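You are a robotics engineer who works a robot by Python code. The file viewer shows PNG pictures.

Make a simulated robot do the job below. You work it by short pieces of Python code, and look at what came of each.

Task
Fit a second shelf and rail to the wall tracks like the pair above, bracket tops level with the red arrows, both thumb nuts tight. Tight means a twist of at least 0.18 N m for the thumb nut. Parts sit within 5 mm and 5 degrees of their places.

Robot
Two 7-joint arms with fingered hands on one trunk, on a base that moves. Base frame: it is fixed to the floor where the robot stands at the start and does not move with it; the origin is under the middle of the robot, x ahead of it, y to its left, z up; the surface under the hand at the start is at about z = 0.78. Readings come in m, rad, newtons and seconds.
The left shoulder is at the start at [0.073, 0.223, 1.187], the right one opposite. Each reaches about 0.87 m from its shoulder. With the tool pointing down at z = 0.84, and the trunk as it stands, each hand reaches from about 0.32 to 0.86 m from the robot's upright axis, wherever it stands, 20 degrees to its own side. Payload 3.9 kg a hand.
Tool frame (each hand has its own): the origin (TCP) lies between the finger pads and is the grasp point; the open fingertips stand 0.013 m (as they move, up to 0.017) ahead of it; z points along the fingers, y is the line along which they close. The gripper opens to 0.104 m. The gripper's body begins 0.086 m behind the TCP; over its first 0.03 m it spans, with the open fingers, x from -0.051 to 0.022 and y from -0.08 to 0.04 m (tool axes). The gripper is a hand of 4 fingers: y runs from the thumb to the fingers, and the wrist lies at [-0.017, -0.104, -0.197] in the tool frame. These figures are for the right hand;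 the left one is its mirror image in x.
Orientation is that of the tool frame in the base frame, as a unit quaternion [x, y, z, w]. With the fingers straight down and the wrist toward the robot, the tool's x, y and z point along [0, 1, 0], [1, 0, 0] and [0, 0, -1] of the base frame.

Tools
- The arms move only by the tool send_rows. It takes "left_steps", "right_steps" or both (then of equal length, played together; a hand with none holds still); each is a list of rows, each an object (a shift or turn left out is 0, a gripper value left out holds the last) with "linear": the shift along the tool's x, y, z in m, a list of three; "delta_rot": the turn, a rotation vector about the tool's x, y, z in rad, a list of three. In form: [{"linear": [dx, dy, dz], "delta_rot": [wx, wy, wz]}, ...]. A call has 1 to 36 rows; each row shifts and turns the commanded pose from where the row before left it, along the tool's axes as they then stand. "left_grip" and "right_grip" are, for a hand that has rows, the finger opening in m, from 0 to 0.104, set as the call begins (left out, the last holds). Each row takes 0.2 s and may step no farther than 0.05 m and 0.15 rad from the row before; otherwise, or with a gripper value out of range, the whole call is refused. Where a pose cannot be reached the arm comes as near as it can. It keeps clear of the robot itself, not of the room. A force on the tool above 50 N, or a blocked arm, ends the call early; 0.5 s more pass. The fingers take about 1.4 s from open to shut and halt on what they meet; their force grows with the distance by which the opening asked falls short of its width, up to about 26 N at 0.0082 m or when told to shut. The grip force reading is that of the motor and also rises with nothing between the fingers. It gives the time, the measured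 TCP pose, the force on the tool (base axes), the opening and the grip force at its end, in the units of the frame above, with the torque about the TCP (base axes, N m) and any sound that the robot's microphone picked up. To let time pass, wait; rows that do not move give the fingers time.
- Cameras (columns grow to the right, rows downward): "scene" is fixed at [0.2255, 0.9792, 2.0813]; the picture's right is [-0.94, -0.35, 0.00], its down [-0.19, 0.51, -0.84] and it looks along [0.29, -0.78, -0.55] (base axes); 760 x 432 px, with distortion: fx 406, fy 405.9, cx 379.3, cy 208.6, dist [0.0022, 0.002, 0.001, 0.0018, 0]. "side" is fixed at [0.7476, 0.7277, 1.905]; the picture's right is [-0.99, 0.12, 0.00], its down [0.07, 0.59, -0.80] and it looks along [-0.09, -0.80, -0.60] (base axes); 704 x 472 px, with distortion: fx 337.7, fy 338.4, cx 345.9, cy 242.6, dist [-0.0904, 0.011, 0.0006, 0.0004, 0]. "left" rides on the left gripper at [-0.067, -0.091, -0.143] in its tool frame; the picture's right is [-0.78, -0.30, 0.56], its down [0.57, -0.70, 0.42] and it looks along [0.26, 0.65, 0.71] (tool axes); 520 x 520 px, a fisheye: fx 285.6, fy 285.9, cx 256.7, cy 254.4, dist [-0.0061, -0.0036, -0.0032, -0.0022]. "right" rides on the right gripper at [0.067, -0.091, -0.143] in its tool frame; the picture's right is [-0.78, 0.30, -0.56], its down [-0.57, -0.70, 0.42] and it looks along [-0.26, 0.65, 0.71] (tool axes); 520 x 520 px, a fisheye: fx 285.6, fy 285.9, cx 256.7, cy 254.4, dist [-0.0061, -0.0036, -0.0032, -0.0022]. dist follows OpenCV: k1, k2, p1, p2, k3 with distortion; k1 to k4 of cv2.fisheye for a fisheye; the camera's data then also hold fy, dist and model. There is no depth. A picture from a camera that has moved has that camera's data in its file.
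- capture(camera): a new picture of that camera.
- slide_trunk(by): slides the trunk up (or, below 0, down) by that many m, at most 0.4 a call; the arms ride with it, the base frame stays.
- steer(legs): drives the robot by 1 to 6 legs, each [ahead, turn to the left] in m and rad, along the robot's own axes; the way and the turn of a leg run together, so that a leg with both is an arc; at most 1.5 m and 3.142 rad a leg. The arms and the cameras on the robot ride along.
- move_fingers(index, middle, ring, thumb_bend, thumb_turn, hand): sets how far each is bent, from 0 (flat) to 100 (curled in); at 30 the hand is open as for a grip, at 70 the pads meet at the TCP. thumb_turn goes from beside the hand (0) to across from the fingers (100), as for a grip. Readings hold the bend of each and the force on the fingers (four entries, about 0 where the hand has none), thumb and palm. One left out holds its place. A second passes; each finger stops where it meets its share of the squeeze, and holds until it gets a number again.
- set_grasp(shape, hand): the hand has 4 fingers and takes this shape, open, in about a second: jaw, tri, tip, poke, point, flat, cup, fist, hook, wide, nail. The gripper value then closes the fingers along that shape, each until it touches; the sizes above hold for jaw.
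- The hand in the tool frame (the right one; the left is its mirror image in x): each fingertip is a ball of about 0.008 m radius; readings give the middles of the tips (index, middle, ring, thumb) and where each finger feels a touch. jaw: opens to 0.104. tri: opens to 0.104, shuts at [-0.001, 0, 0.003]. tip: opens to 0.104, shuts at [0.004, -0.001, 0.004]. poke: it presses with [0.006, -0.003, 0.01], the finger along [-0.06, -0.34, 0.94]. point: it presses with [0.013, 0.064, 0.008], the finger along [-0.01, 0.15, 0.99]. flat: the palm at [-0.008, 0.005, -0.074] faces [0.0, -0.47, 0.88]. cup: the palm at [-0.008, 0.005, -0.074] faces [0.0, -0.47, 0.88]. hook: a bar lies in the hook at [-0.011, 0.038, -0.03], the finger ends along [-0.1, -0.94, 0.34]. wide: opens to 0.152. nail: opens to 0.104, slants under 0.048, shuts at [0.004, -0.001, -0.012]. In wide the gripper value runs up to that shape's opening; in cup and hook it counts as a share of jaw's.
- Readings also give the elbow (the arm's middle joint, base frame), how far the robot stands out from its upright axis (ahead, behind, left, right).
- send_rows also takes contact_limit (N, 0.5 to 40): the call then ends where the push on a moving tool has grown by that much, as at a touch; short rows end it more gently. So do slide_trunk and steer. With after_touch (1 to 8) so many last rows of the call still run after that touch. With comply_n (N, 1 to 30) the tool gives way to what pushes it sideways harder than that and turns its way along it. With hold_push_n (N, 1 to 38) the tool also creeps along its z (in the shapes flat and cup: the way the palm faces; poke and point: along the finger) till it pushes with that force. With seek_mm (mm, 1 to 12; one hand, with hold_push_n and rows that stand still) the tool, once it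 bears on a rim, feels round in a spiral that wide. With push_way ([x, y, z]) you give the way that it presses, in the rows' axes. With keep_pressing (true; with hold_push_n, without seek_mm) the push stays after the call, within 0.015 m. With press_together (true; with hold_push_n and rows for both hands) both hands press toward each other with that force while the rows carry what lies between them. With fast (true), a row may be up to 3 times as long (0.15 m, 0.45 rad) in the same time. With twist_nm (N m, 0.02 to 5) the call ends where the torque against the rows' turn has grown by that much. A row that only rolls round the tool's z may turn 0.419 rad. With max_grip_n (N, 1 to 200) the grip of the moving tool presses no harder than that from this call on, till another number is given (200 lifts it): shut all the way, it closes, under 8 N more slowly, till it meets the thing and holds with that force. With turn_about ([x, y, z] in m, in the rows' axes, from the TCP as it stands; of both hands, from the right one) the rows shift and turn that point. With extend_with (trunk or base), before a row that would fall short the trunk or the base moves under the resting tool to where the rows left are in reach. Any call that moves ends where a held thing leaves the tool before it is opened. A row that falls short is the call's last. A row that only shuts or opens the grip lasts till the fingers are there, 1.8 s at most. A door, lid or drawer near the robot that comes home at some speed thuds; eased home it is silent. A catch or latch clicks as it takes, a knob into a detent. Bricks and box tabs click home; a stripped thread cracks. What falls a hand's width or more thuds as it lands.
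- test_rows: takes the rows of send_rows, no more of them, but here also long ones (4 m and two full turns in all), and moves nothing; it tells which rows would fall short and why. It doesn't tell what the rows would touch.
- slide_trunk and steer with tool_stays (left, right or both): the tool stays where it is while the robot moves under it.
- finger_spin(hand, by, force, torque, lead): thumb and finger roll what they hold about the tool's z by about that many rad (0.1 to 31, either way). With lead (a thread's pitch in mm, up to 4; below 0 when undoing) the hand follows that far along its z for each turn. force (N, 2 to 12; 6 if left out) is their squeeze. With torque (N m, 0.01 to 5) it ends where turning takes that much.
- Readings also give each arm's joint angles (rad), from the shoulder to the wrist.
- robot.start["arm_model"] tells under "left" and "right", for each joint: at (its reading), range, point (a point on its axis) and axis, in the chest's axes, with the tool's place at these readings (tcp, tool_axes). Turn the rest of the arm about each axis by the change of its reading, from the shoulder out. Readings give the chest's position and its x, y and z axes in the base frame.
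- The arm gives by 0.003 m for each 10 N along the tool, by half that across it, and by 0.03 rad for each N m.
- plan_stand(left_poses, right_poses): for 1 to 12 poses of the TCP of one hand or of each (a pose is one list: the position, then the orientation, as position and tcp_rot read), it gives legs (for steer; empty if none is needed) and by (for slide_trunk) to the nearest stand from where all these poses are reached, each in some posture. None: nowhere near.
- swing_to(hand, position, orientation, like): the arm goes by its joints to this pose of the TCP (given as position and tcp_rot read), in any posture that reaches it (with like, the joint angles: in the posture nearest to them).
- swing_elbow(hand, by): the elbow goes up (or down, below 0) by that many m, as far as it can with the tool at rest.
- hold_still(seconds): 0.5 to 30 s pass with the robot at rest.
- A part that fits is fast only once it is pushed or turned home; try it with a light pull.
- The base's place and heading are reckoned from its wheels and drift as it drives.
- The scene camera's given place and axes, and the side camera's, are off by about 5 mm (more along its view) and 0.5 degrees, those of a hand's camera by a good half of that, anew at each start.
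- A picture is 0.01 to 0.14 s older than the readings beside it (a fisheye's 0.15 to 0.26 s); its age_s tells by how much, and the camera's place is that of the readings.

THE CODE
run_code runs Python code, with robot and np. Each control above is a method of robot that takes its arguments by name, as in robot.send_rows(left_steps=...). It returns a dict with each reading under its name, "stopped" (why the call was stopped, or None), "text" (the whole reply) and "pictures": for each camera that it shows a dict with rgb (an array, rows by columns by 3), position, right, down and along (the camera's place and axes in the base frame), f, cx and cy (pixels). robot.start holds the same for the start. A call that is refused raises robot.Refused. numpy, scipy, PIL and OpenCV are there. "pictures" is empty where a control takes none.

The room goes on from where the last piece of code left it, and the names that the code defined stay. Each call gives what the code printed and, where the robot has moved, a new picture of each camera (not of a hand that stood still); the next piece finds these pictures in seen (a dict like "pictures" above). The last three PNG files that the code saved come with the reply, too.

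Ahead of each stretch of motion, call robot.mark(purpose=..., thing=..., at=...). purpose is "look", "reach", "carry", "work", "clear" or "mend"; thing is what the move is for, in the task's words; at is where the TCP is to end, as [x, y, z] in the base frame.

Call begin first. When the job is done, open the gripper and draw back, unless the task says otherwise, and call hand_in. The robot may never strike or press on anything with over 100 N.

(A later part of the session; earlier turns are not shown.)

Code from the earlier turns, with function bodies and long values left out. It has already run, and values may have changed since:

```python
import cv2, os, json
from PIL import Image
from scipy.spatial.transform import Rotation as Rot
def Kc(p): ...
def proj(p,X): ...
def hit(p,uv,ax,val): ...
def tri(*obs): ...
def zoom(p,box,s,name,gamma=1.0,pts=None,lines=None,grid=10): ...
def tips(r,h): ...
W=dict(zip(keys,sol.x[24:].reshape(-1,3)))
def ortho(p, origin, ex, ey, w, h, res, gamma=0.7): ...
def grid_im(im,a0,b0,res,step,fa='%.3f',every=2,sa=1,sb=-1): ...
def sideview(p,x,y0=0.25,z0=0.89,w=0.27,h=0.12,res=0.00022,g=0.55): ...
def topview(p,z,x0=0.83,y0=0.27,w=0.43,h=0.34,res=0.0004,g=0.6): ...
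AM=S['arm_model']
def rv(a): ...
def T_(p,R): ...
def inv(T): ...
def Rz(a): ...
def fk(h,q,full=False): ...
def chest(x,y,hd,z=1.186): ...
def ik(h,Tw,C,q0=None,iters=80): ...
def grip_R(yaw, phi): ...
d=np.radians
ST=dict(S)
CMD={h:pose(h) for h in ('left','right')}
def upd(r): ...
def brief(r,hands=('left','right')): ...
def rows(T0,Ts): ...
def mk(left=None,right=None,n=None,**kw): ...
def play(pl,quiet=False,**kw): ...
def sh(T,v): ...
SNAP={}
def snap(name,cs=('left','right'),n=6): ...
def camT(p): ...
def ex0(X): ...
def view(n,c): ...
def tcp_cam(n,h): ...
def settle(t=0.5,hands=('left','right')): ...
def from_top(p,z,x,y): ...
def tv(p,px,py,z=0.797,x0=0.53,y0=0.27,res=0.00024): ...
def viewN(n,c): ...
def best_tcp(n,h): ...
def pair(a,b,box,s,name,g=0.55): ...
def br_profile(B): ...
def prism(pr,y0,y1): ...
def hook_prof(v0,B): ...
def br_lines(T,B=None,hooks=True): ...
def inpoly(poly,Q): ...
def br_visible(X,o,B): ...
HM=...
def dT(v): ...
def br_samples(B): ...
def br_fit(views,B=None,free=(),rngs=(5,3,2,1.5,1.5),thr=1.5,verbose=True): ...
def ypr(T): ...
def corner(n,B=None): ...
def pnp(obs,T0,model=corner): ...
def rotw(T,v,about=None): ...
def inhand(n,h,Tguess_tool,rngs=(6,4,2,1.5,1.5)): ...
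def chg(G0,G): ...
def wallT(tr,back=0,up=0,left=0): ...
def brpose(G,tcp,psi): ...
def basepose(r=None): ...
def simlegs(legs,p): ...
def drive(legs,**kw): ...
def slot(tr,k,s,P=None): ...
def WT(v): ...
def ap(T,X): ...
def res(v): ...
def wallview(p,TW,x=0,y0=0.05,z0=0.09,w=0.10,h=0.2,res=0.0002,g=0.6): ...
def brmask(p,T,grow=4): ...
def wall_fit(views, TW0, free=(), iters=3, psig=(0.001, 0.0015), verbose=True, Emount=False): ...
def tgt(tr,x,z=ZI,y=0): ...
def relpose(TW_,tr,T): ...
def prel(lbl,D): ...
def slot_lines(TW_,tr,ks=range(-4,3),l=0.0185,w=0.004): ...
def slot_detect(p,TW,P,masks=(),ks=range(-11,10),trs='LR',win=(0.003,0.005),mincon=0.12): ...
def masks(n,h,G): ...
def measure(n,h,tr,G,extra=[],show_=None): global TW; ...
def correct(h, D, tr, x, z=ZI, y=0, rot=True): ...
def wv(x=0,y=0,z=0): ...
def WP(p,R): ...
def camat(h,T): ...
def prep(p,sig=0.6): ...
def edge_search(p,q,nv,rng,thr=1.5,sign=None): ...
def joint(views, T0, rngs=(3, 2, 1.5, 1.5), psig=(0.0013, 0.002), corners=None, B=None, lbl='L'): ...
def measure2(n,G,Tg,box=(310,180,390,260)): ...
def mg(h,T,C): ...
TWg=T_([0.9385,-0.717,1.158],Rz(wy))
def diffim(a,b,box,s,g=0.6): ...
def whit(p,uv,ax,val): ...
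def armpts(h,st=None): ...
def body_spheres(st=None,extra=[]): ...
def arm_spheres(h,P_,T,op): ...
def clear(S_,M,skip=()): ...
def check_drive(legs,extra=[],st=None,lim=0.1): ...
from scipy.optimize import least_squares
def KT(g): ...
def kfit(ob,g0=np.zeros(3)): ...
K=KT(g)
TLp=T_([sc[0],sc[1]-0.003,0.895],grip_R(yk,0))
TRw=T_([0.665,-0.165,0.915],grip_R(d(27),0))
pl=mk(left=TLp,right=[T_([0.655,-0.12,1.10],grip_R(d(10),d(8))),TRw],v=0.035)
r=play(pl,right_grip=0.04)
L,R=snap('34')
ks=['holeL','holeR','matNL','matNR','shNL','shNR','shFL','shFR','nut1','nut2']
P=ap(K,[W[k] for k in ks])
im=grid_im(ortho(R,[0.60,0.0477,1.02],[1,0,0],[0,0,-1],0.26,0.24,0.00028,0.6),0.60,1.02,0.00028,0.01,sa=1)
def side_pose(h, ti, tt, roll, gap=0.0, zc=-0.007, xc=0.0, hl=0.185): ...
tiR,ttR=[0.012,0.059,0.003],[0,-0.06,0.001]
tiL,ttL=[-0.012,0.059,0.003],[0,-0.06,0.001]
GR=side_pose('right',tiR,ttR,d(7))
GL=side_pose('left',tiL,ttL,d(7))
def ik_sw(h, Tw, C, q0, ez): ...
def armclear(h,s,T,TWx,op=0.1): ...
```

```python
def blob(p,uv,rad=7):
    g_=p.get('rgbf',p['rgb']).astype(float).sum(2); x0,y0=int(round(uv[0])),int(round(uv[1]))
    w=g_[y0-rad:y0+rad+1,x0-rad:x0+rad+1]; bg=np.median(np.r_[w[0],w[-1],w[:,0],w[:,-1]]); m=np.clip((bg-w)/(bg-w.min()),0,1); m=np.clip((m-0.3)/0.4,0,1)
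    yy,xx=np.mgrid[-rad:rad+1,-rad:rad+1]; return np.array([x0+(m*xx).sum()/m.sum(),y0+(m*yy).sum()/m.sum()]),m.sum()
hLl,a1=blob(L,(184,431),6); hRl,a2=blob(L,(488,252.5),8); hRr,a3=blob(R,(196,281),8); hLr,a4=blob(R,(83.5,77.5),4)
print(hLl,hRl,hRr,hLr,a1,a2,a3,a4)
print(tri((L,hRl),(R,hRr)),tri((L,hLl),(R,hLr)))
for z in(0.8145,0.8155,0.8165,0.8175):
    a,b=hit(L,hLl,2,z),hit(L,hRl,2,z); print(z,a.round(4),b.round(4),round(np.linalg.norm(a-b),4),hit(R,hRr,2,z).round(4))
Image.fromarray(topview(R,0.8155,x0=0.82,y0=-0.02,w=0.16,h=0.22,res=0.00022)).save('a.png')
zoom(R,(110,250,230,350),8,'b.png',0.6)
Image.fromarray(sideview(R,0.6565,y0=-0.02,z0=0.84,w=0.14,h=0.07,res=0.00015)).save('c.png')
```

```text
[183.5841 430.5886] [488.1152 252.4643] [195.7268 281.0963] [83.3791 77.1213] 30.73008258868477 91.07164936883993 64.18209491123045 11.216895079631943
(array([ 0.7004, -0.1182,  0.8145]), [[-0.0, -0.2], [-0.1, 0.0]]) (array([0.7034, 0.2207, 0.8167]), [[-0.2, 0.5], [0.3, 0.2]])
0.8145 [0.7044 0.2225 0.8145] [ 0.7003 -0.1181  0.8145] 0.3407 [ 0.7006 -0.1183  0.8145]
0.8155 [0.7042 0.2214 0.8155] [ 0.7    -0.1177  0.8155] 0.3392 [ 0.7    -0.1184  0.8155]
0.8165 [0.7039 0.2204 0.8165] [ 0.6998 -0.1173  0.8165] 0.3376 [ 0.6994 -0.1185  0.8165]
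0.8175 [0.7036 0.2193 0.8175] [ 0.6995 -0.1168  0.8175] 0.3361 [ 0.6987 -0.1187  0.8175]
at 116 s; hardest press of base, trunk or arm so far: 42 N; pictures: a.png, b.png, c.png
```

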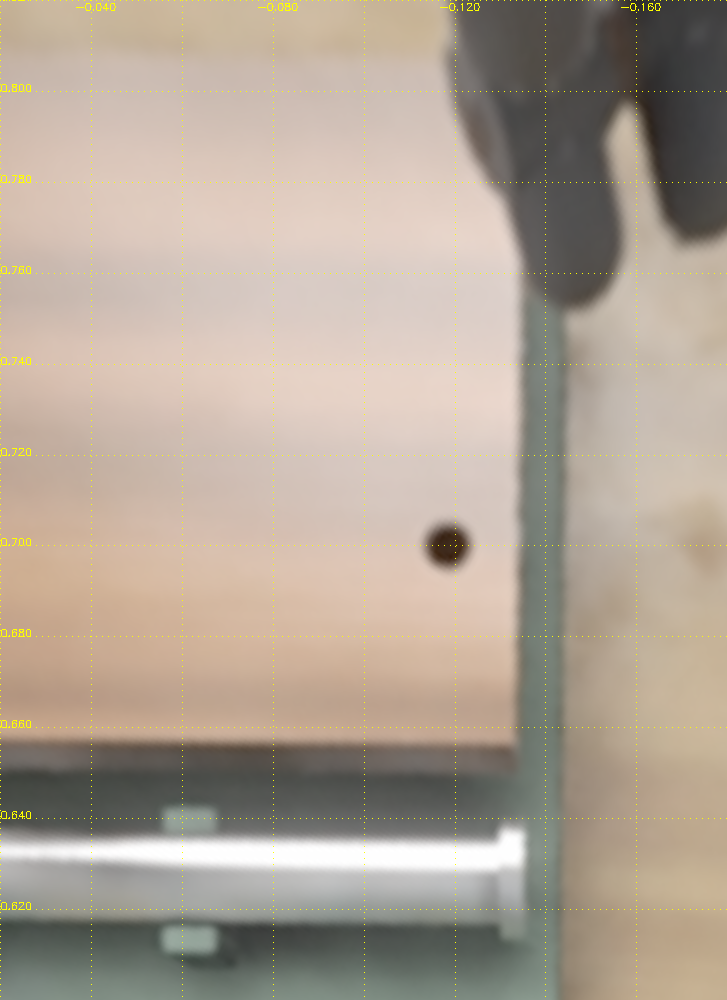

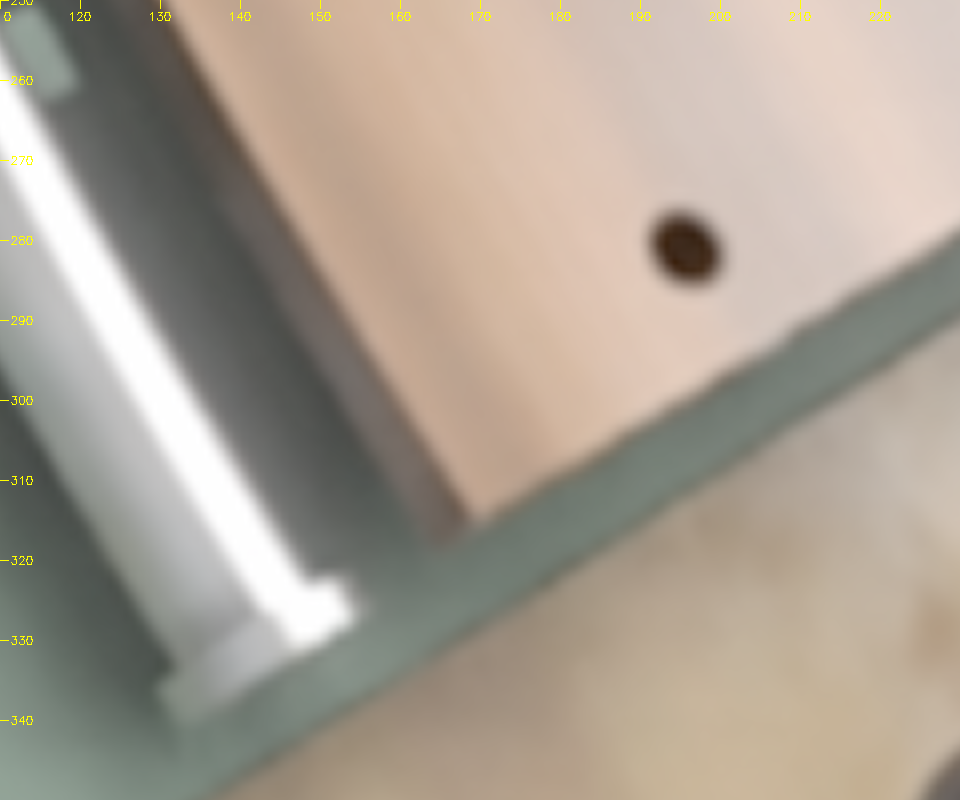

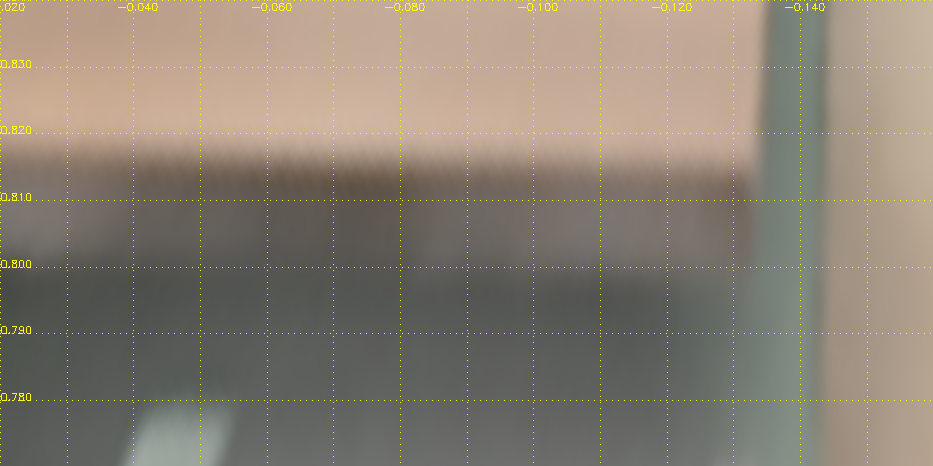

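```python
SH0=T_([0.7337,0.0516,0.816],Rz(d(-0.7)))
tiR,ttR=[0.012,0.055,0.004],[0,-0.056,0.002]; tiL,ttL=[-0.012,0.055,0.004],[0,-0.056,0.002]
def SP(h,gap,zc=-0.0075,xc=0.0): return side_pose(h,*((tiR,ttR) if h=='right' else (tiL,ttL)),d(7),gap=gap,zc=zc,xc=xc,hl=0.1855)
A={h:SH0@SP(h,0.010) for h in('left','right')}
viaL=[SH0@T_([0,0,0.072],np.eye(3))@SP('left',-0.03),SH0@T_([0,0,0.035],np.eye(3))@SP('left',0.018),A['left']]
viaR=[SH0@T_([0,0,0.035],np.eye(3))@SP('right',0.018),A['right']]
pl=mk(left=viaL,right=viaR,v=0.028)
for h in pl:
    X=np.array([ap(inv(SH0)@T,[tiL,ttL] if h=='left' else [tiR,ttR]) for T in pl[h]]); print(h); print(np.c_[X[:,0,1:],X[:,1,1:]].round(3))
    pl[h]+=[pl[h][-1]]*3
r=robot.test_rows(**{h+'_steps':rows(CMD[h],x) for h,x in pl.items()}); print(r['text'][:200])
if 'every row is in reach' in r['text']:
    robot.mark(purpose='reach',thing='shelf',at=A['left'][:3,3].tolist())
    r=upd(robot.set_grasp(shape='jaw',hand='left'))
    r=play(pl,left_grip=0.096,right_grip=0.096)
    for h in pl: print(h,r[h+'_fingertips'],r[h+'_bend'],ap(inv(SH0),tips(r,h)).round(4).tolist())
    L,R=snap('35')
```

```text
left
[[-0.01   0.075  0.001  0.077]
 [ 0.008  0.074  0.018  0.075]
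 [ 0.038  0.072  0.046  0.073]
 [ 0.071  0.07   0.077  0.071]
 [ 0.104  0.068  0.108  0.069]
 [ 0.137  0.066  0.139  0.066]
 [ 0.169  0.058  0.169  0.058]
 [ 0.195  0.04   0.195  0.04 ]
 [ 0.208  0.015  0.208  0.015]
 [ 0.205 -0.002  0.205 -0.002]
 [ 0.204 -0.007  0.204 -0.007]]
right
[[-0.182  0.093 -0.243  0.095]
 [-0.184  0.088 -0.24   0.089]
 [-0.188  0.079 -0.236  0.08 ]
 [-0.192  0.07  -0.232  0.07 ]
 [-0.196  0.06  -0.227  0.06 ]
 [-0.201  0.05  -0.222  0.05 ]
 [-0.205  0.04  -0.218  0.04 ]
 [-0.21   0.029 -0.212  0.029]
 [-0.207  0.01  -0.207  0.01 ]
 [-0.204 -0.003 -0.204 -0.003]
 [-0.204 -0.007 -0.204 -0.007]]
every row is in reach
left fingertips at the last pose, as now bent (base frame): [[0.821, 0.255, 0.827], [0.821, 0.28, 0.823], [0.817, 0.306, 0.823], [0.655, 0.254, 0.824]]
right fingertips at the la
t 120.1 stopped: None | base [0.1372, -0.0326, 0.039] chest [0.1368, -0.032, 1.3974]
left [0.7366, 0.2597, 0.809] dev [ 0.5 -1.7 -1.7] [ 0.2 -0.1  0.5] F [0.6, 1.0, 0.3] M [0.0, 0.0, 0.0] open 0.0963 grip 0.0 ff [0.0, 0.1, 0.0, 0.0, 0.0, 0.0] q [ 0.34  0.52 -0.7   1.06  0.36 -0.48  0.72]
right [0.7307, -0.1599, 0.812] dev [-0.2 -1.7  1.3] [-0.1  0.3 -0. ] F [-0.8, 0.0, -0.2] M [-0.04, 0.0, -0.01] open 0.0961 grip 0.1 ff [0.0, 0.0, 0.1, 0.0, 0.0, 0.0] q [ 0.23  0.22 -0.57  1.12 -0.15 -0.66  0.99]
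   left_mean force : [0.21, -0.06, 0.07]
   right_mean force : [-0.26, 0.25, -0.1]
   left joints allow a turn about the tool's z of : [0.175, -1.396]
   right joints allow a turn about the tool's z of : [1.396, -0.698]
   hardest press of base, trunk or arm so far : 42 N
   stops so far : 1
left [[-0.0117, 0.055, 0.0046], [0.0118, 0.056, 0.0038], [0.0337, 0.0559, 0.0012], [0.0002, -0.0561, 0.0017]] [33.0, 33.0, 33.0, 13.0, 98.0] [[0.0563, 0.2015, -0.0099], [0.055, 0.2249, -0.0121], [0.0527, 0.2468, -0.0122], [-0.0555, 0.2025, -0.0089]]
right [[0.0119, 0.0549, 0.003], [-0.0101, 0.0557, 0.0034], [-0.0347, 0.0554, 0.0014], [0.0002, -0.0552, 0.0017]] [33.0, 33.0, 33.0, 13.0, 98.0] [[0.0555, -0.2054, -0.0051], [0.0539, -0.2271, -0.0083], [0.051, -0.2516, -0.0095], [-0.0552, -0.2051, -0.006]]
at 120 s; hardest press of base, trunk or arm so far: 42 N; pictures: scene, right, left, side
```

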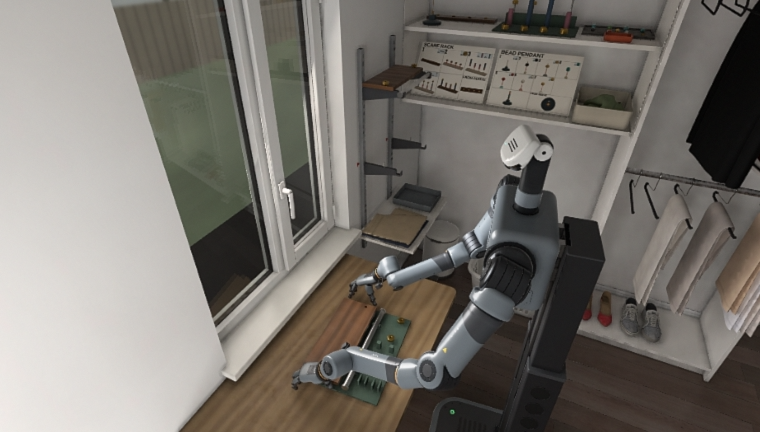

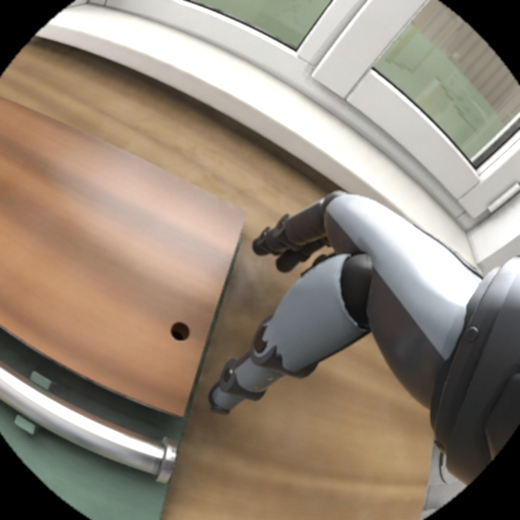

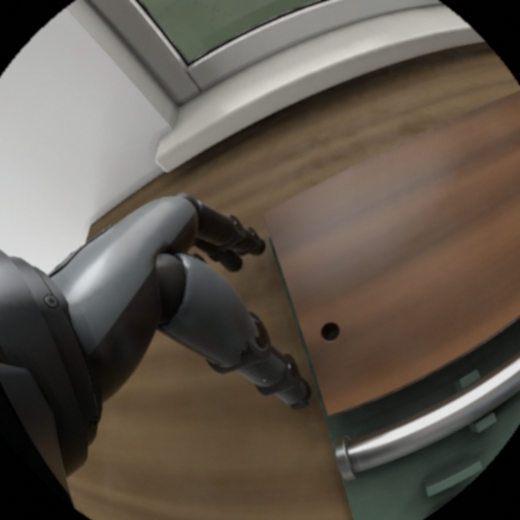

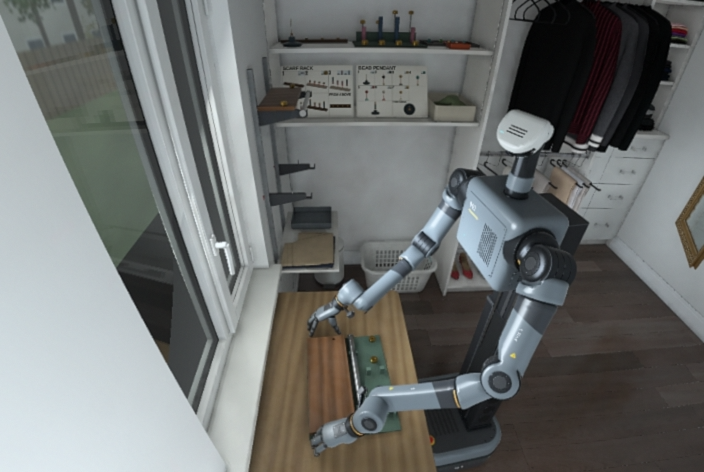

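```python
print({k:np.array(v).shape for k,v in HM.items()})
def sh_lines(dep=0.150,hl=0.1855,hx=-0.0315,hy=0.170,hr=0.005,th=0.015):
    a=dep/2; t=np.linspace(0,2*np.pi,25)
    return [np.array([[-a,-hl,0],[-a,hl,0]]),np.array([[a,-hl,0],[a,hl,0]]),np.array([[-a,-hl,0],[a,-hl,0]]),np.array([[-a,hl,0],[a,hl,0]])]+[np.c_[hx+hr*np.cos(t),s*hy+hr*np.sin(t),0*t] for s in(-1,1)]
ln=[ap(SH0,x) for x in sh_lines()]
zoom(R,(120,180,320,440),4,'a.png',0.6,lines=ln,pts=tips(ST,'right'))
zoom(L,(190,180,390,440),4,'b.png',0.5,lines=ln,pts=tips(ST,'left'))
```

```text
{'left': (22, 2), 'right': (22, 2)}
at 120 s; hardest press of base, trunk or arm so far: 42 N; pictures: a.png, b.png
```

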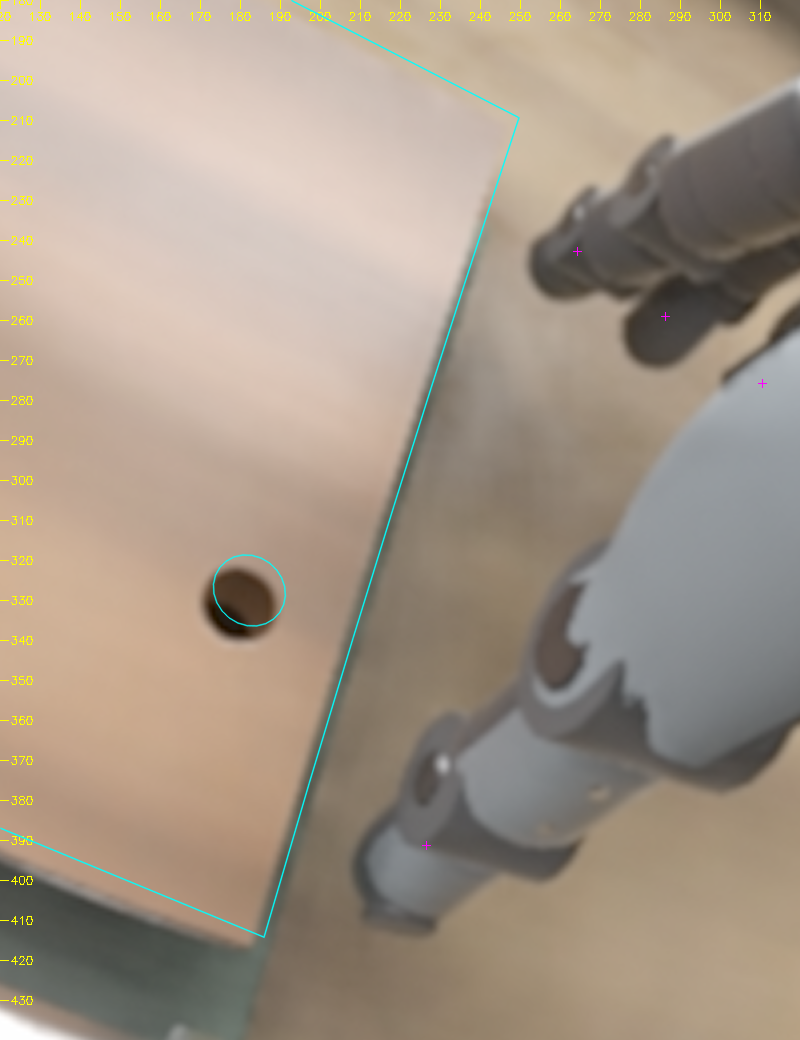

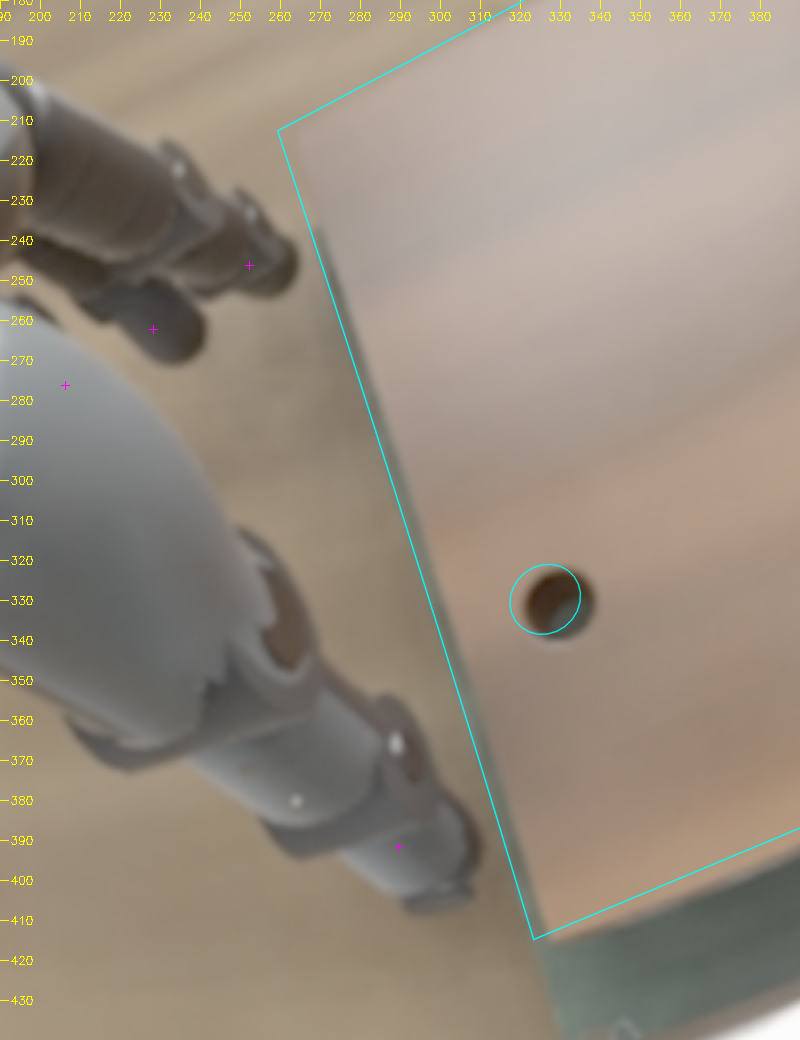

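```python
SHP=dict(dep=0.150,hl=0.1855,hx=-0.0315,hy=0.170,hr=0.005)
def sh_pts(P_):
    a=P_['dep']/2; X=[];D=[];K_=[]
    for k,sx in (('front',-1),('back',1)):
        for t in np.linspace(-0.98,0.98,70): X.append([sx*a,t*P_['hl'],0]); D.append([0,1,0]); K_.append(k)
    for s in(-1,1):
        for t in np.linspace(-0.95,0.95,30): X.append([t*a,s*P_['hl'],0]); D.append([1,0,0]); K_.append('end')
        for t in np.linspace(0,2*np.pi,20,endpoint=False): X.append([P_['hx']+P_['hr']*np.cos(t),s*P_['hy']+P_['hr']*np.sin(t),0]); D.append([-np.sin(t),np.cos(t),0]); K_.append('hole')
    return np.array(X),np.array(D),np.array(K_)
def sh_fit(views,P0=None,free=(),rngs=(5,3,2,1.5),thr=1.0,dmax=0.30,verbose=True):
    P_=dict(P0 or SHP); gids=sorted({v['gid'] for v in views}); Ts={v['gid']:v['T'].copy() for v in views}
    for rng in rngs:
        X,D,K_=sh_pts(P_); data=[]
        for v in views:
            T=Ts[v['gid']]; p=v['p']; Xw=ap(T,X); q=proj(p,Xw); tq=proj(p,Xw+1e-3*D@T[:3,:3].T)-q; tq/=np.linalg.norm(tq,axis=1)[:,None]; nv=np.c_[-tq[:,1],tq[:,0]]
            ok=(q>6).all(1)&(q<514).all(1)&(np.hypot(q[:,0]-259.5,q[:,1]-259.5)<300)&(np.linalg.norm(Xw-p['position'],axis=1)<v.get('dmax',dmax))
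            for m in v.get('mask',[]): ok&=~inpoly(m,q)
            for k in v.get('skip',[]): ok&=K_!=k
            i=np.where(ok)[0]; off,g_=edge_search(p,q[i],nv[i],rng,thr); i=i[g_]; data.append((i,q[i]+nv[i]*off[g_,None],nv[i]))
        def un(x):
            P2=dict(P_)
            for j,f in enumerate(free): P2[f]=P_[f]+x[6*len(gids)+j]
            return {g:Ts[g]@dT(x[6*j:6*j+6]) for j,g in enumerate(gids)},P2
        def res(x):
            T2,P2=un(x); X,_,_=sh_pts(P2); r=[((proj(v['p'],ap(T2[v['gid']],X[i]))-m)*nv).sum(1)/0.35 for v,(i,m,nv) in zip(views,data)]
            r.append(np.array([(P2[f]-SHP[f])/0.001 for f in free])); r.append(x[:6*len(gids)]/np.tile([.01]*3+[.05]*3,len(gids))); return np.concatenate(r)
        s=least_squares(res,np.zeros(6*len(gids)+len(free)),loss='cauchy',x_scale=0.001); Ts,P_=un(s.x)
    if verbose: print('fit n',[{k:int((K_[x[0]]==k).sum()) for k in set(K_)} for x in data],'med',round(float(np.median(np.abs(s.fun))*.35),2),{f:round(P_[f],4) for f in free})
    return Ts,P_
T0=SH0@T_([-0.0012,0,0],np.eye(3))
vs=[dict(p=L,T=T0@T_([0,-0.001,0],np.eye(3)),gid='l',mask=[HM['left']]),dict(p=R,T=T0,gid='r',mask=[HM['right']])]
Ts,P_=sh_fit(vs,free=('hx','hr','hl'),rngs=(4,3,2,1.5))
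for h,k in(('left','l'),('right','r')):
    Tc=tcp_cam('35',h); G_=inv(Ts[k])@Tc
    print(h,'shelf',Ts[k][:3,3].round(4),ypr(Ts[k]),'tips in shelf',ap(G_,ST[h+'_fingertips']).round(4)[[0,3]].tolist())
zoom(R,(0,80,320,440),3,'a.png',0.6,lines=[ap(Ts['r'],x) for x in sh_lines(**P_)])
zoom(L,(200,80,520,440),3,'b.png',0.5,lines=[ap(Ts['l'],x) for x in sh_lines(**P_)])
```

```text
fit n [{np.str_('back'): 38, np.str_('hole'): 20, np.str_('front'): 20, np.str_('end'): 30}, {np.str_('back'): 45, np.str_('hole'): 20, np.str_('front'): 19, np.str_('end'): 30}] med 0.07 {'hx': np.float64(-0.032), 'hr': np.float64(0.0054), 'hl': np.float64(0.185)}
left shelf [0.7325 0.05   0.8158] [-0.76  0.43 -0.04] tips in shelf [[0.0583, 0.2027, -0.0088], [-0.0535, 0.2038, -0.0084]]
right shelf [0.7323 0.0521 0.8139] [-0.7   0.16 -0.18] tips in shelf [[0.0573, -0.2057, -0.0048], [-0.0534, -0.2052, -0.0061]]
at 120 s; hardest press of base, trunk or arm so far: 42 N; pictures: a.png, b.png
```

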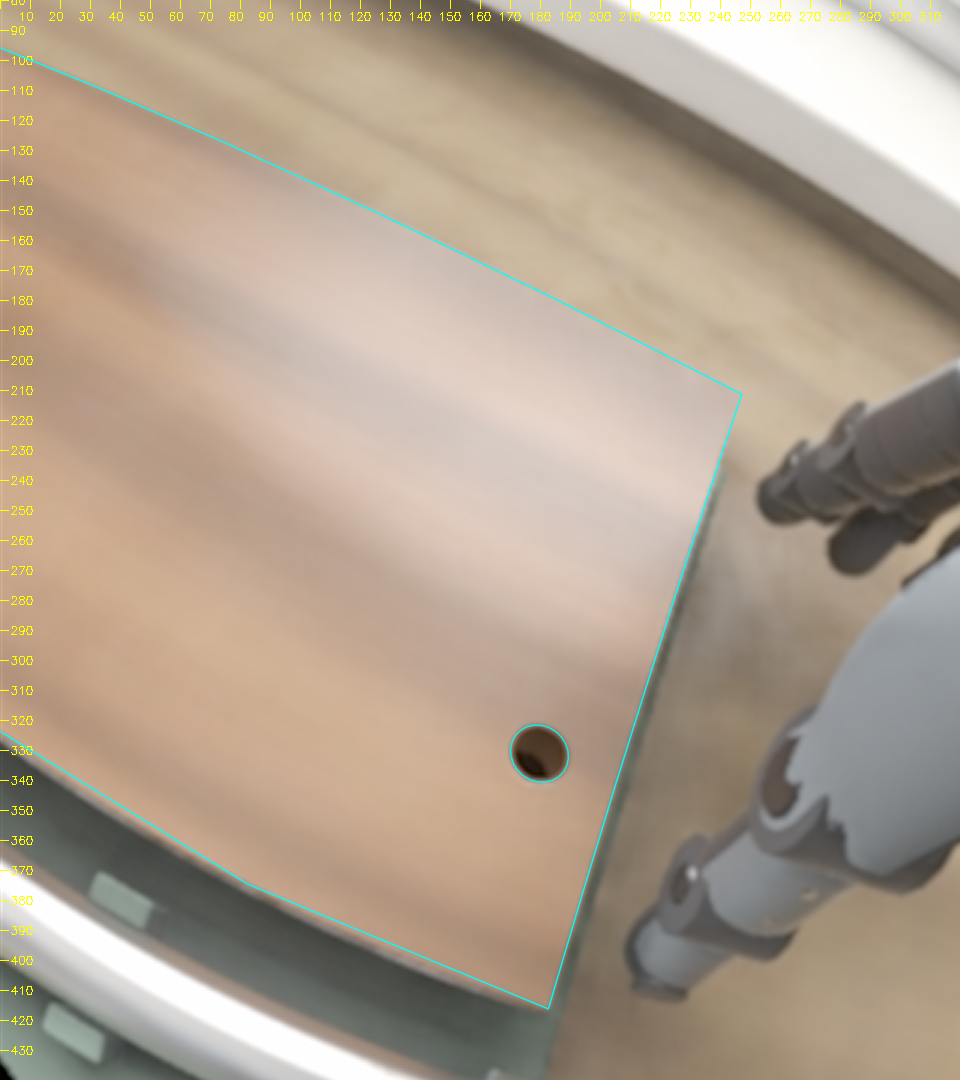

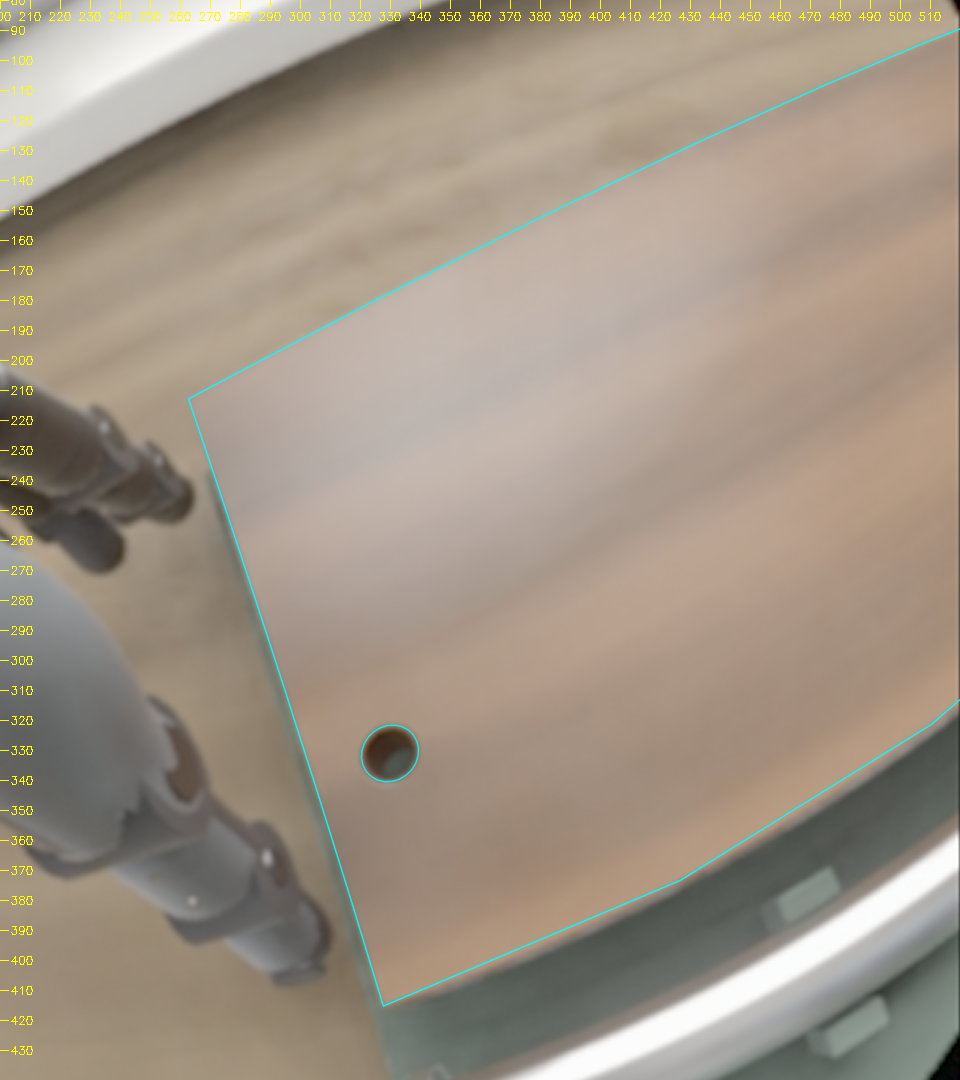

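```python
SHP.update(hx=-0.032,hl=0.185,hr=0.0054)
SH0=T_([0.7324,0.051,0.815],Rz(d(-0.73)))
def mv(T,v,F=None):
    F=SH0 if F is None else F; T=T.copy(); T[:3,3]+=F[:3,:3]@np.array(v); return T
robot.mark(purpose='reach',thing='shelf',at=mv(CMD['left'],[-0.002,-0.011,0.001])[:3,3].tolist())
pl=mk(left=mv(CMD['left'],[-0.002,-0.0085,0.0008]),right=mv(CMD['right'],[-0.002,0.0105,-0.002]),n=3,ease=0)
r=play(pl)
pl={h:[CMD[h]]*7 for h in('left','right')}
r=play(pl,hold_push_n=15,press_together=True); print(r['text'])
L,R=snap('36')
```

```text
t 121.2 stopped: None | base [0.1372, -0.0326, 0.039] chest [0.1368, -0.0314, 1.397]
left [0.7346, 0.2515, 0.8105] dev [ 0.6 -1.5 -1. ] [ 0.1 -0.1  0.3] F [0.6, 1.9, 0.0] M [0.01, -0.01, -0.01] open 0.0964 grip 0.0 ff [0.8, 0.1, 0.1, 0.0, 1.0, 0.0] q [ 0.33  0.51 -0.69  1.08  0.32 -0.5   0.74]
right [0.7285, -0.146, 0.8094] dev [-0.6  1.7  0.7] [-0.1  0.3 -0. ] F [0.5, 1.2, -0.5] M [-0.02, 0.0, -0.05] open 0.0961 grip 0.2 ff [0.0, 0.0, 0.1, 0.0, 0.1, 0.0] q [ 0.26  0.23 -0.64  1.11 -0.16 -0.66  1.06]
   left_touch : [[-0.0191, 0.054, 0.0038], None, None, [-0.007, -0.0563, 0.0015]]
   left joints allow a turn about the tool's z of : [0.349, -1.396]
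   right joints allow a turn about the tool's z of : [1.222, -0.698]
   hardest press of base, trunk or arm so far : 42 N
   stops so far : 1
t 123.1 stopped: None | base [0.1372, -0.0326, 0.039] chest [0.1364, -0.0312, 1.397]
left [0.7342, 0.2481, 0.8105] dev [ 0.2 -4.9 -1. ] [ 0.3  0.3 -0.2] F [0.1, 17.3, 0.2] M [0.02, -0.03, 0.04] open 0.0919 grip 0.0 ff [8.8, 0.0, 0.0, 0.1, 7.9, 0.1] q [ 0.32  0.5  -0.68  1.09  0.28 -0.52  0.76]
right [0.729, -0.1441, 0.8091] dev [-0.1  3.6  0.4] [-0.2 -0.3  0.3] F [1.0, -14.4, 1.8] M [0.02, -0.14, 0.1] open 0.096 grip 0.0 ff [6.5, 0.1, 0.0, 0.0, 8.3, 0.1] q [ 0.26  0.22 -0.64  1.09 -0.19 -0.67  1.08]
   left_mean force : [-0.11, 13.09, 0.83]
   left_touch : [[-0.0172, 0.0538, 0.0029], None, None, [-0.0059, -0.0564, 0.0008]]
   right_mean force : [-0.39, -11.2, 1.24]
   right_touch : [[0.0165, 0.0543, 0.0035], None, None, [0.0054, -0.0576, -0.0023]]
   left joints allow a turn about the tool's z of : [0.349, -1.396]
   right joints allow a turn about the tool's z of : [1.222, -0.698]
   hardest press of base, trunk or arm so far : 42 N
   stops so far : 1
clock: 123.1
left_position: [0.7342, 0.2481, 0.8105]
left_tcp_rot: [0.67, 0.74, -0.04, 0.043]
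left_wrist_force: [0.1, 17.3, 0.2]
left_mean force: [-0.11, 13.09, 0.83]
left_ft_torque: [0.02, -0.03, 0.04]
left_opening: 0.0919
left_gripper_force: 0.0
left_shape: jaw
left_bend: [33.0, 33.0, 33.0, 36.0, 99.0]
left_finger forces: [8.8, 0.0, 0.0, 0.1, 7.9, 0.1]
left_fingertips: [[-0.0117, 0.055, 0.0046], [0.0118, 0.056, 0.0038], [0.0337, 0.0559, 0.0012], [0.0021, -0.0554, 0.0024]]
left_touch: [[-0.0172, 0.0538, 0.0029], -, -, [-0.0059, -0.0564, 0.0008]]
left_joint angles: [0.319, 0.496, -0.682, 1.087, 0.284, -0.515, 0.763]
left_elbow: [0.3129, 0.3114, 1.1546]
right_position: [0.729, -0.1441, 0.8091]
right_tcp_rot: [0.749, 0.66, 0.047, -0.036]
right_wrist_force: [1.0, -14.4, 1.8]
right_mean force: [-0.39, -11.2, 1.24]
right_ft_torque: [0.02, -0.14, 0.1]
right_opening: 0.096
right_gripper_force: 0.0
right_shape: jaw
right_bend: [33.0, 33.0, 33.0, 19.0, 99.0]
right_finger forces: [6.5, 0.1, 0.0, 0.0, 8.3, 0.1]
right_fingertips: [[0.0119, 0.0549, 0.003], [-0.0101, 0.0557, 0.0034], [-0.0347, 0.0554, 0.0014], [-0.0018, -0.058, 0.0003]]
right_touch: [[0.0165, 0.0543, 0.0035], -, -, [0.0054, -0.0576, -0.0023]]
right_joint angles: [0.26, 0.216, -0.635, 1.091, -0.187, -0.672, 1.077]
right_elbow: [0.3209, -0.2881, 1.1242]
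left joints allow a turn about the tool's z of: [0.349, -1.396]
right joints allow a turn about the tool's z of: [1.222, -0.698]
trunk travel left (down, up): [-0.849, 0.091]
robot x, y, heading: [0.1372, -0.0326, 0.039]
stands out: [0.683, 0.235, 0.415, 0.341]
chest position: [0.1364, -0.0312, 1.397]
chest axes: [[0.9993, 0.0364, 0.0], [-0.0364, 0.9993, -0.0004], [-0.0001, 0.0004, 1.0]]
hardest press of base, trunk or arm so far: 42 N
stops so far: 1
at 123 s; hardest press of base, trunk or arm so far: 42 N; pictures: scene, right, left, side
```

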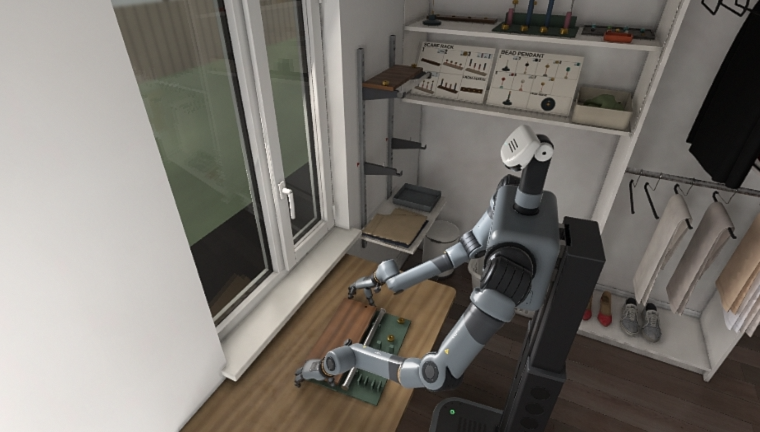

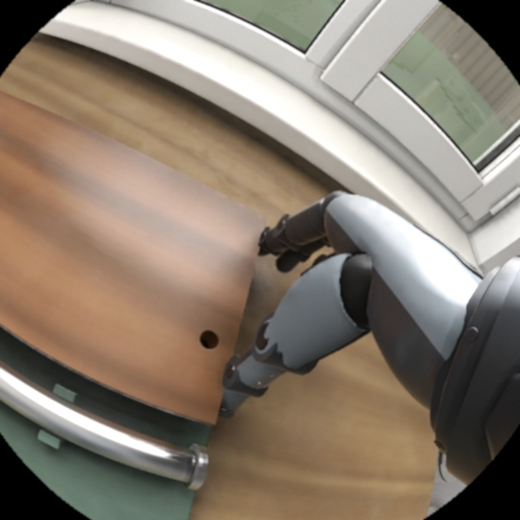

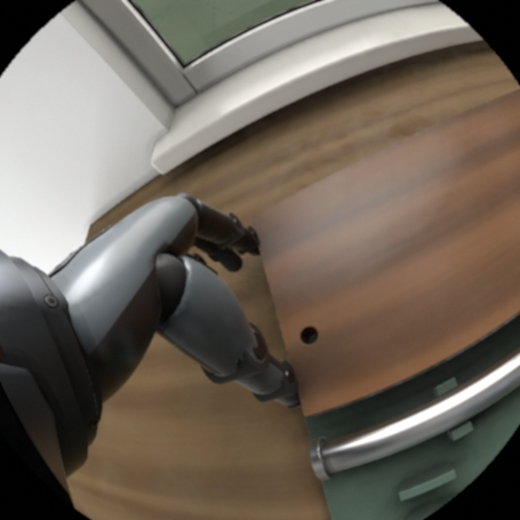

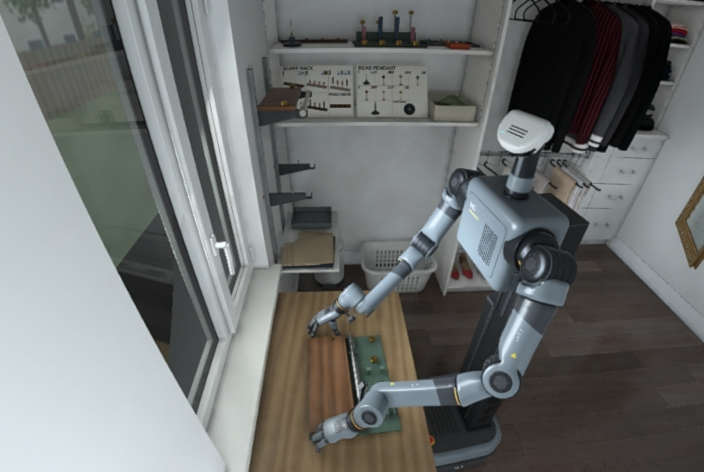

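```python
def shelf_in_hands(n,Tg,verbose=True):
    Lv,Rv=view(n,'left'),view(n,'right'); o={}
    for h,p in(('left',Lv),('right',Rv)):
        Tc=tcp_cam(n,h); Ts,_=sh_fit([dict(p=p,T=Tc@inv(Tg[h]),gid=0,mask=[HM[h],FM[h]])],verbose=False); G_=inv(Ts[0])@Tc; o[h]=G_
        if verbose: print(h,'shelf',Ts[0][:3,3].round(4),ypr(Ts[0]),'TCP in shelf',(G_[:3,3]*1e3).round(1),'tips',(ap(G_,SNAP[n]['st'][h+'_fingertips'])*1e3).round(1)[[0,3]].tolist())
    return o
FM={'right':[(250,222),(300,200),(330,260),(270,275),(252,258)],'left':[(266,222),(215,200),(190,260),(245,275),(264,258)]}
FM['right']=[(254,222),(300,200),(330,260),(300,380),(232,425),(214,420),(217,370),(232,348),(255,330),(254,258)]
FM['left']=[(513.4-x+3,y-3) for x,y in FM['right']]
G36=shelf_in_hands('36',{h:inv(SH0)@tcp_cam('36',h) for h in CMD})
for h in CMD: CMD[h][:3,:3]=A[h][:3,:3]
def carry(pl,push=15,**kw):
    r=upd(robot.send_rows(**{h+'_steps':rows(CMD[h],x) for h,x in pl.items()},hold_push_n=push,press_together=True,**kw))
    for h,x in pl.items():
        CMD[h]=x[-1].copy()
    brief(r); 
    print('bend',r['left_bend'],r['right_bend'],'elbows',r['left_elbow'],r['right_elbow'])
    return r
robot.mark(purpose='carry',thing='shelf',at=mv(CMD['left'],[0,0,0.010])[:3,3].tolist())
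pl=mk(left=mv(CMD['left'],[0,0,0.010]),right=mv(CMD['right'],[0,0,0.010]),n=5)
for h in pl: pl[h]+=[pl[h][-1]]*3
r=carry(pl)
L,R=snap('37'); G37=shelf_in_hands('37',G36)
```

```text
left shelf [0.734  0.0502 0.8163] [-0.76  0.38 -0.03] TCP in shelf [ -1.5 197.7  -4.7] tips [[54.5, 191.7, -7.7], [-56.7, 193.3, -7.6]]
right shelf [0.7328 0.0506 0.8148] [-0.5  -0.06  0.  ] TCP in shelf [   0.4 -196.2   -6.9] tips [[56.3, -190.6, -8.1], [-57.4, -191.2, -7.9]]
t 125.2 stopped: None | base [0.1372, -0.0326, 0.039] chest [0.138, -0.0318, 1.3958]
left [0.7332, 0.2492, 0.819] dev [-1.   1.1 -1.5] [0.5 0.7 0.7] F [-0.4, 15.2, -2.4] M [0.03, -0.07, -0.34] open 0.0897 grip 0.0 ff [4.7, 0.0, 0.0, 0.0, 10.4, 0.1] q [ 0.31  0.52 -0.68  1.13  0.31 -0.54  0.75]
right [0.7276, -0.1456, 0.8157] dev [-1.4 -1.5 -3.4] [ 0.3 -0.9  0.2] F [0.6, -14.0, -2.6] M [-0.01, 0.03, 0.23] open 0.0968 grip 0.1 ff [5.4, 0.1, 0.0, 0.0, 9.7, 0.0] q [ 0.25  0.23 -0.63  1.14 -0.16 -0.7   1.05]
   left_mean force : [-0.37, 15.1, -2.58]
   left_touch : [[-0.0164, 0.0534, 0.0028], None, None, [-0.006, -0.0561, 0.0007]]
   right_mean force : [-0.1, -15.12, -2.88]
   right_touch : [[0.0181, 0.056, 0.0027], None, None, [0.0073, -0.0584, -0.0021]]
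   left joints allow a turn about the tool's z of : [0.349, -1.571]
   right joints allow a turn about the tool's z of : [1.396, -0.698]
   hardest press of base, trunk or arm so far : 42 N
   stops so far : 1
bend [33.0, 33.0, 33.0, 40.0, 98.0] [32.0, 33.0, 33.0, 1.0, 98.0] elbows [0.3103, 0.3197, 1.1571] [0.3171, -0.2927, 1.1262]
left shelf [0.7294 0.0487 0.8283] [-1.41  4.82 -0.53] TCP in shelf [  0.5 200.1  -7.7] tips [[55.5, 194.2, -5.9], [-53.0, 194.5, -14.1]]
right shelf [0.7326 0.0505 0.8199] [-1.23  2.71 -0.22] TCP in shelf [   2.1 -197.    -5.1] tips [[59.5, -190.6, -3.4], [-56.4, -191.1, -8.4]]
at 126 s; hardest press of base, trunk or arm so far: 42 N; pictures: scene, right, left, side
```

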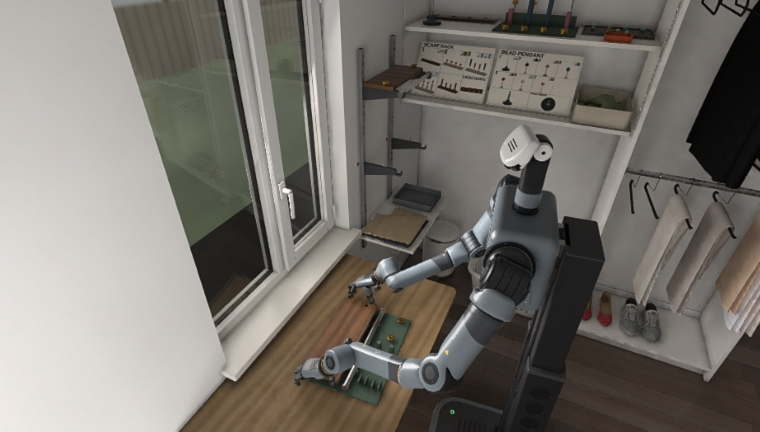

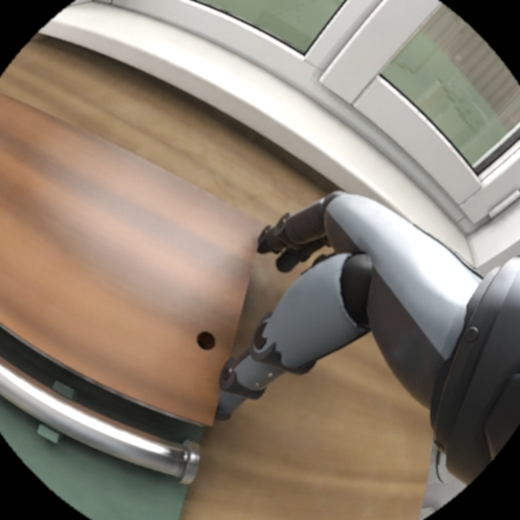

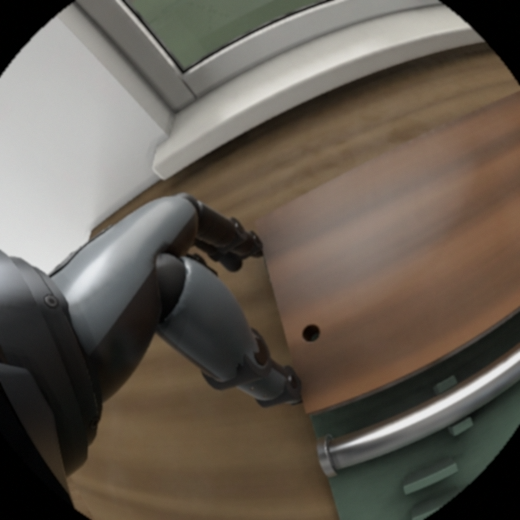

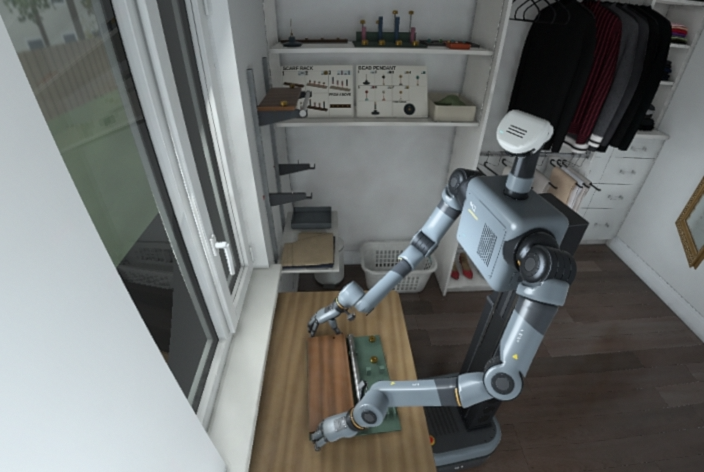

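```python
def shelf_in_hands(n,Tg,verbose=True,rngs=(5,3,2,1.5),files=None):
    o={}
    for h in('left','right'):
        p=view(n,h); Tc=tcp_cam(n,h); Ts,_=sh_fit([dict(p=p,T=Tc@inv(Tg[h]),gid=0,mask=[HM[h],FM[h]])],verbose=verbose,rngs=rngs); G_=inv(Ts[0])@Tc; o[h]=G_
        if verbose: print(h,'shelf',Ts[0][:3,3].round(4),ypr(Ts[0]),'TCP in shelf',(G_[:3,3]*1e3).round(1),'tips',(ap(G_,SNAP[n]['st'][h+'_fingertips'])*1e3).round(1)[[0,3]].tolist())
        if files: zoom(p,(0,80,320,450) if h=='right' else (200,80,520,450),3,files[h=='right'],0.55,lines=[ap(Ts[0],np.concatenate([np.linspace(x[i],x[i+1],5) for i in range(len(x)-1)])) for x in sh_lines(**SHP)],pts=ap(Tc,SNAP[n]['st'][h+'_fingertips']))
    return o
G37=shelf_in_hands('37',G36,files=('a.png','b.png'))
print(ST['left_fingertips'],ST['right_fingertips'])
```

```text
fit n [{np.str_('back'): 38, np.str_('hole'): 20, np.str_('front'): 18, np.str_('end'): 9}] med 0.17 {}
left shelf [0.7294 0.0487 0.8283] [-1.41  4.82 -0.53] TCP in shelf [  0.5 200.1  -7.7] tips [[55.5, 194.2, -5.9], [-53.0, 194.5, -14.1]]
fit n [{np.str_('back'): 46, np.str_('hole'): 20, np.str_('front'): 21, np.str_('end'): 8}] med 0.08 {}
right shelf [0.7326 0.0505 0.8199] [-1.23  2.71 -0.22] TCP in shelf [   2.1 -197.    -5.1] tips [[59.5, -190.6, -3.4], [-56.4, -191.1, -8.4]]
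[[-0.0114, 0.054, 0.0039], [0.0118, 0.056, 0.0038], [0.0337, 0.0559, 0.0012], [0.0004, -0.0541, 0.002]] [[0.012, 0.0565, 0.0024], [-0.0101, 0.0557, 0.0034], [-0.0347, 0.0554, 0.0014], [-0.0001, -0.0589, 0.0004]]
at 126 s; hardest press of base, trunk or arm so far: 42 N; pictures: a.png, b.png
```

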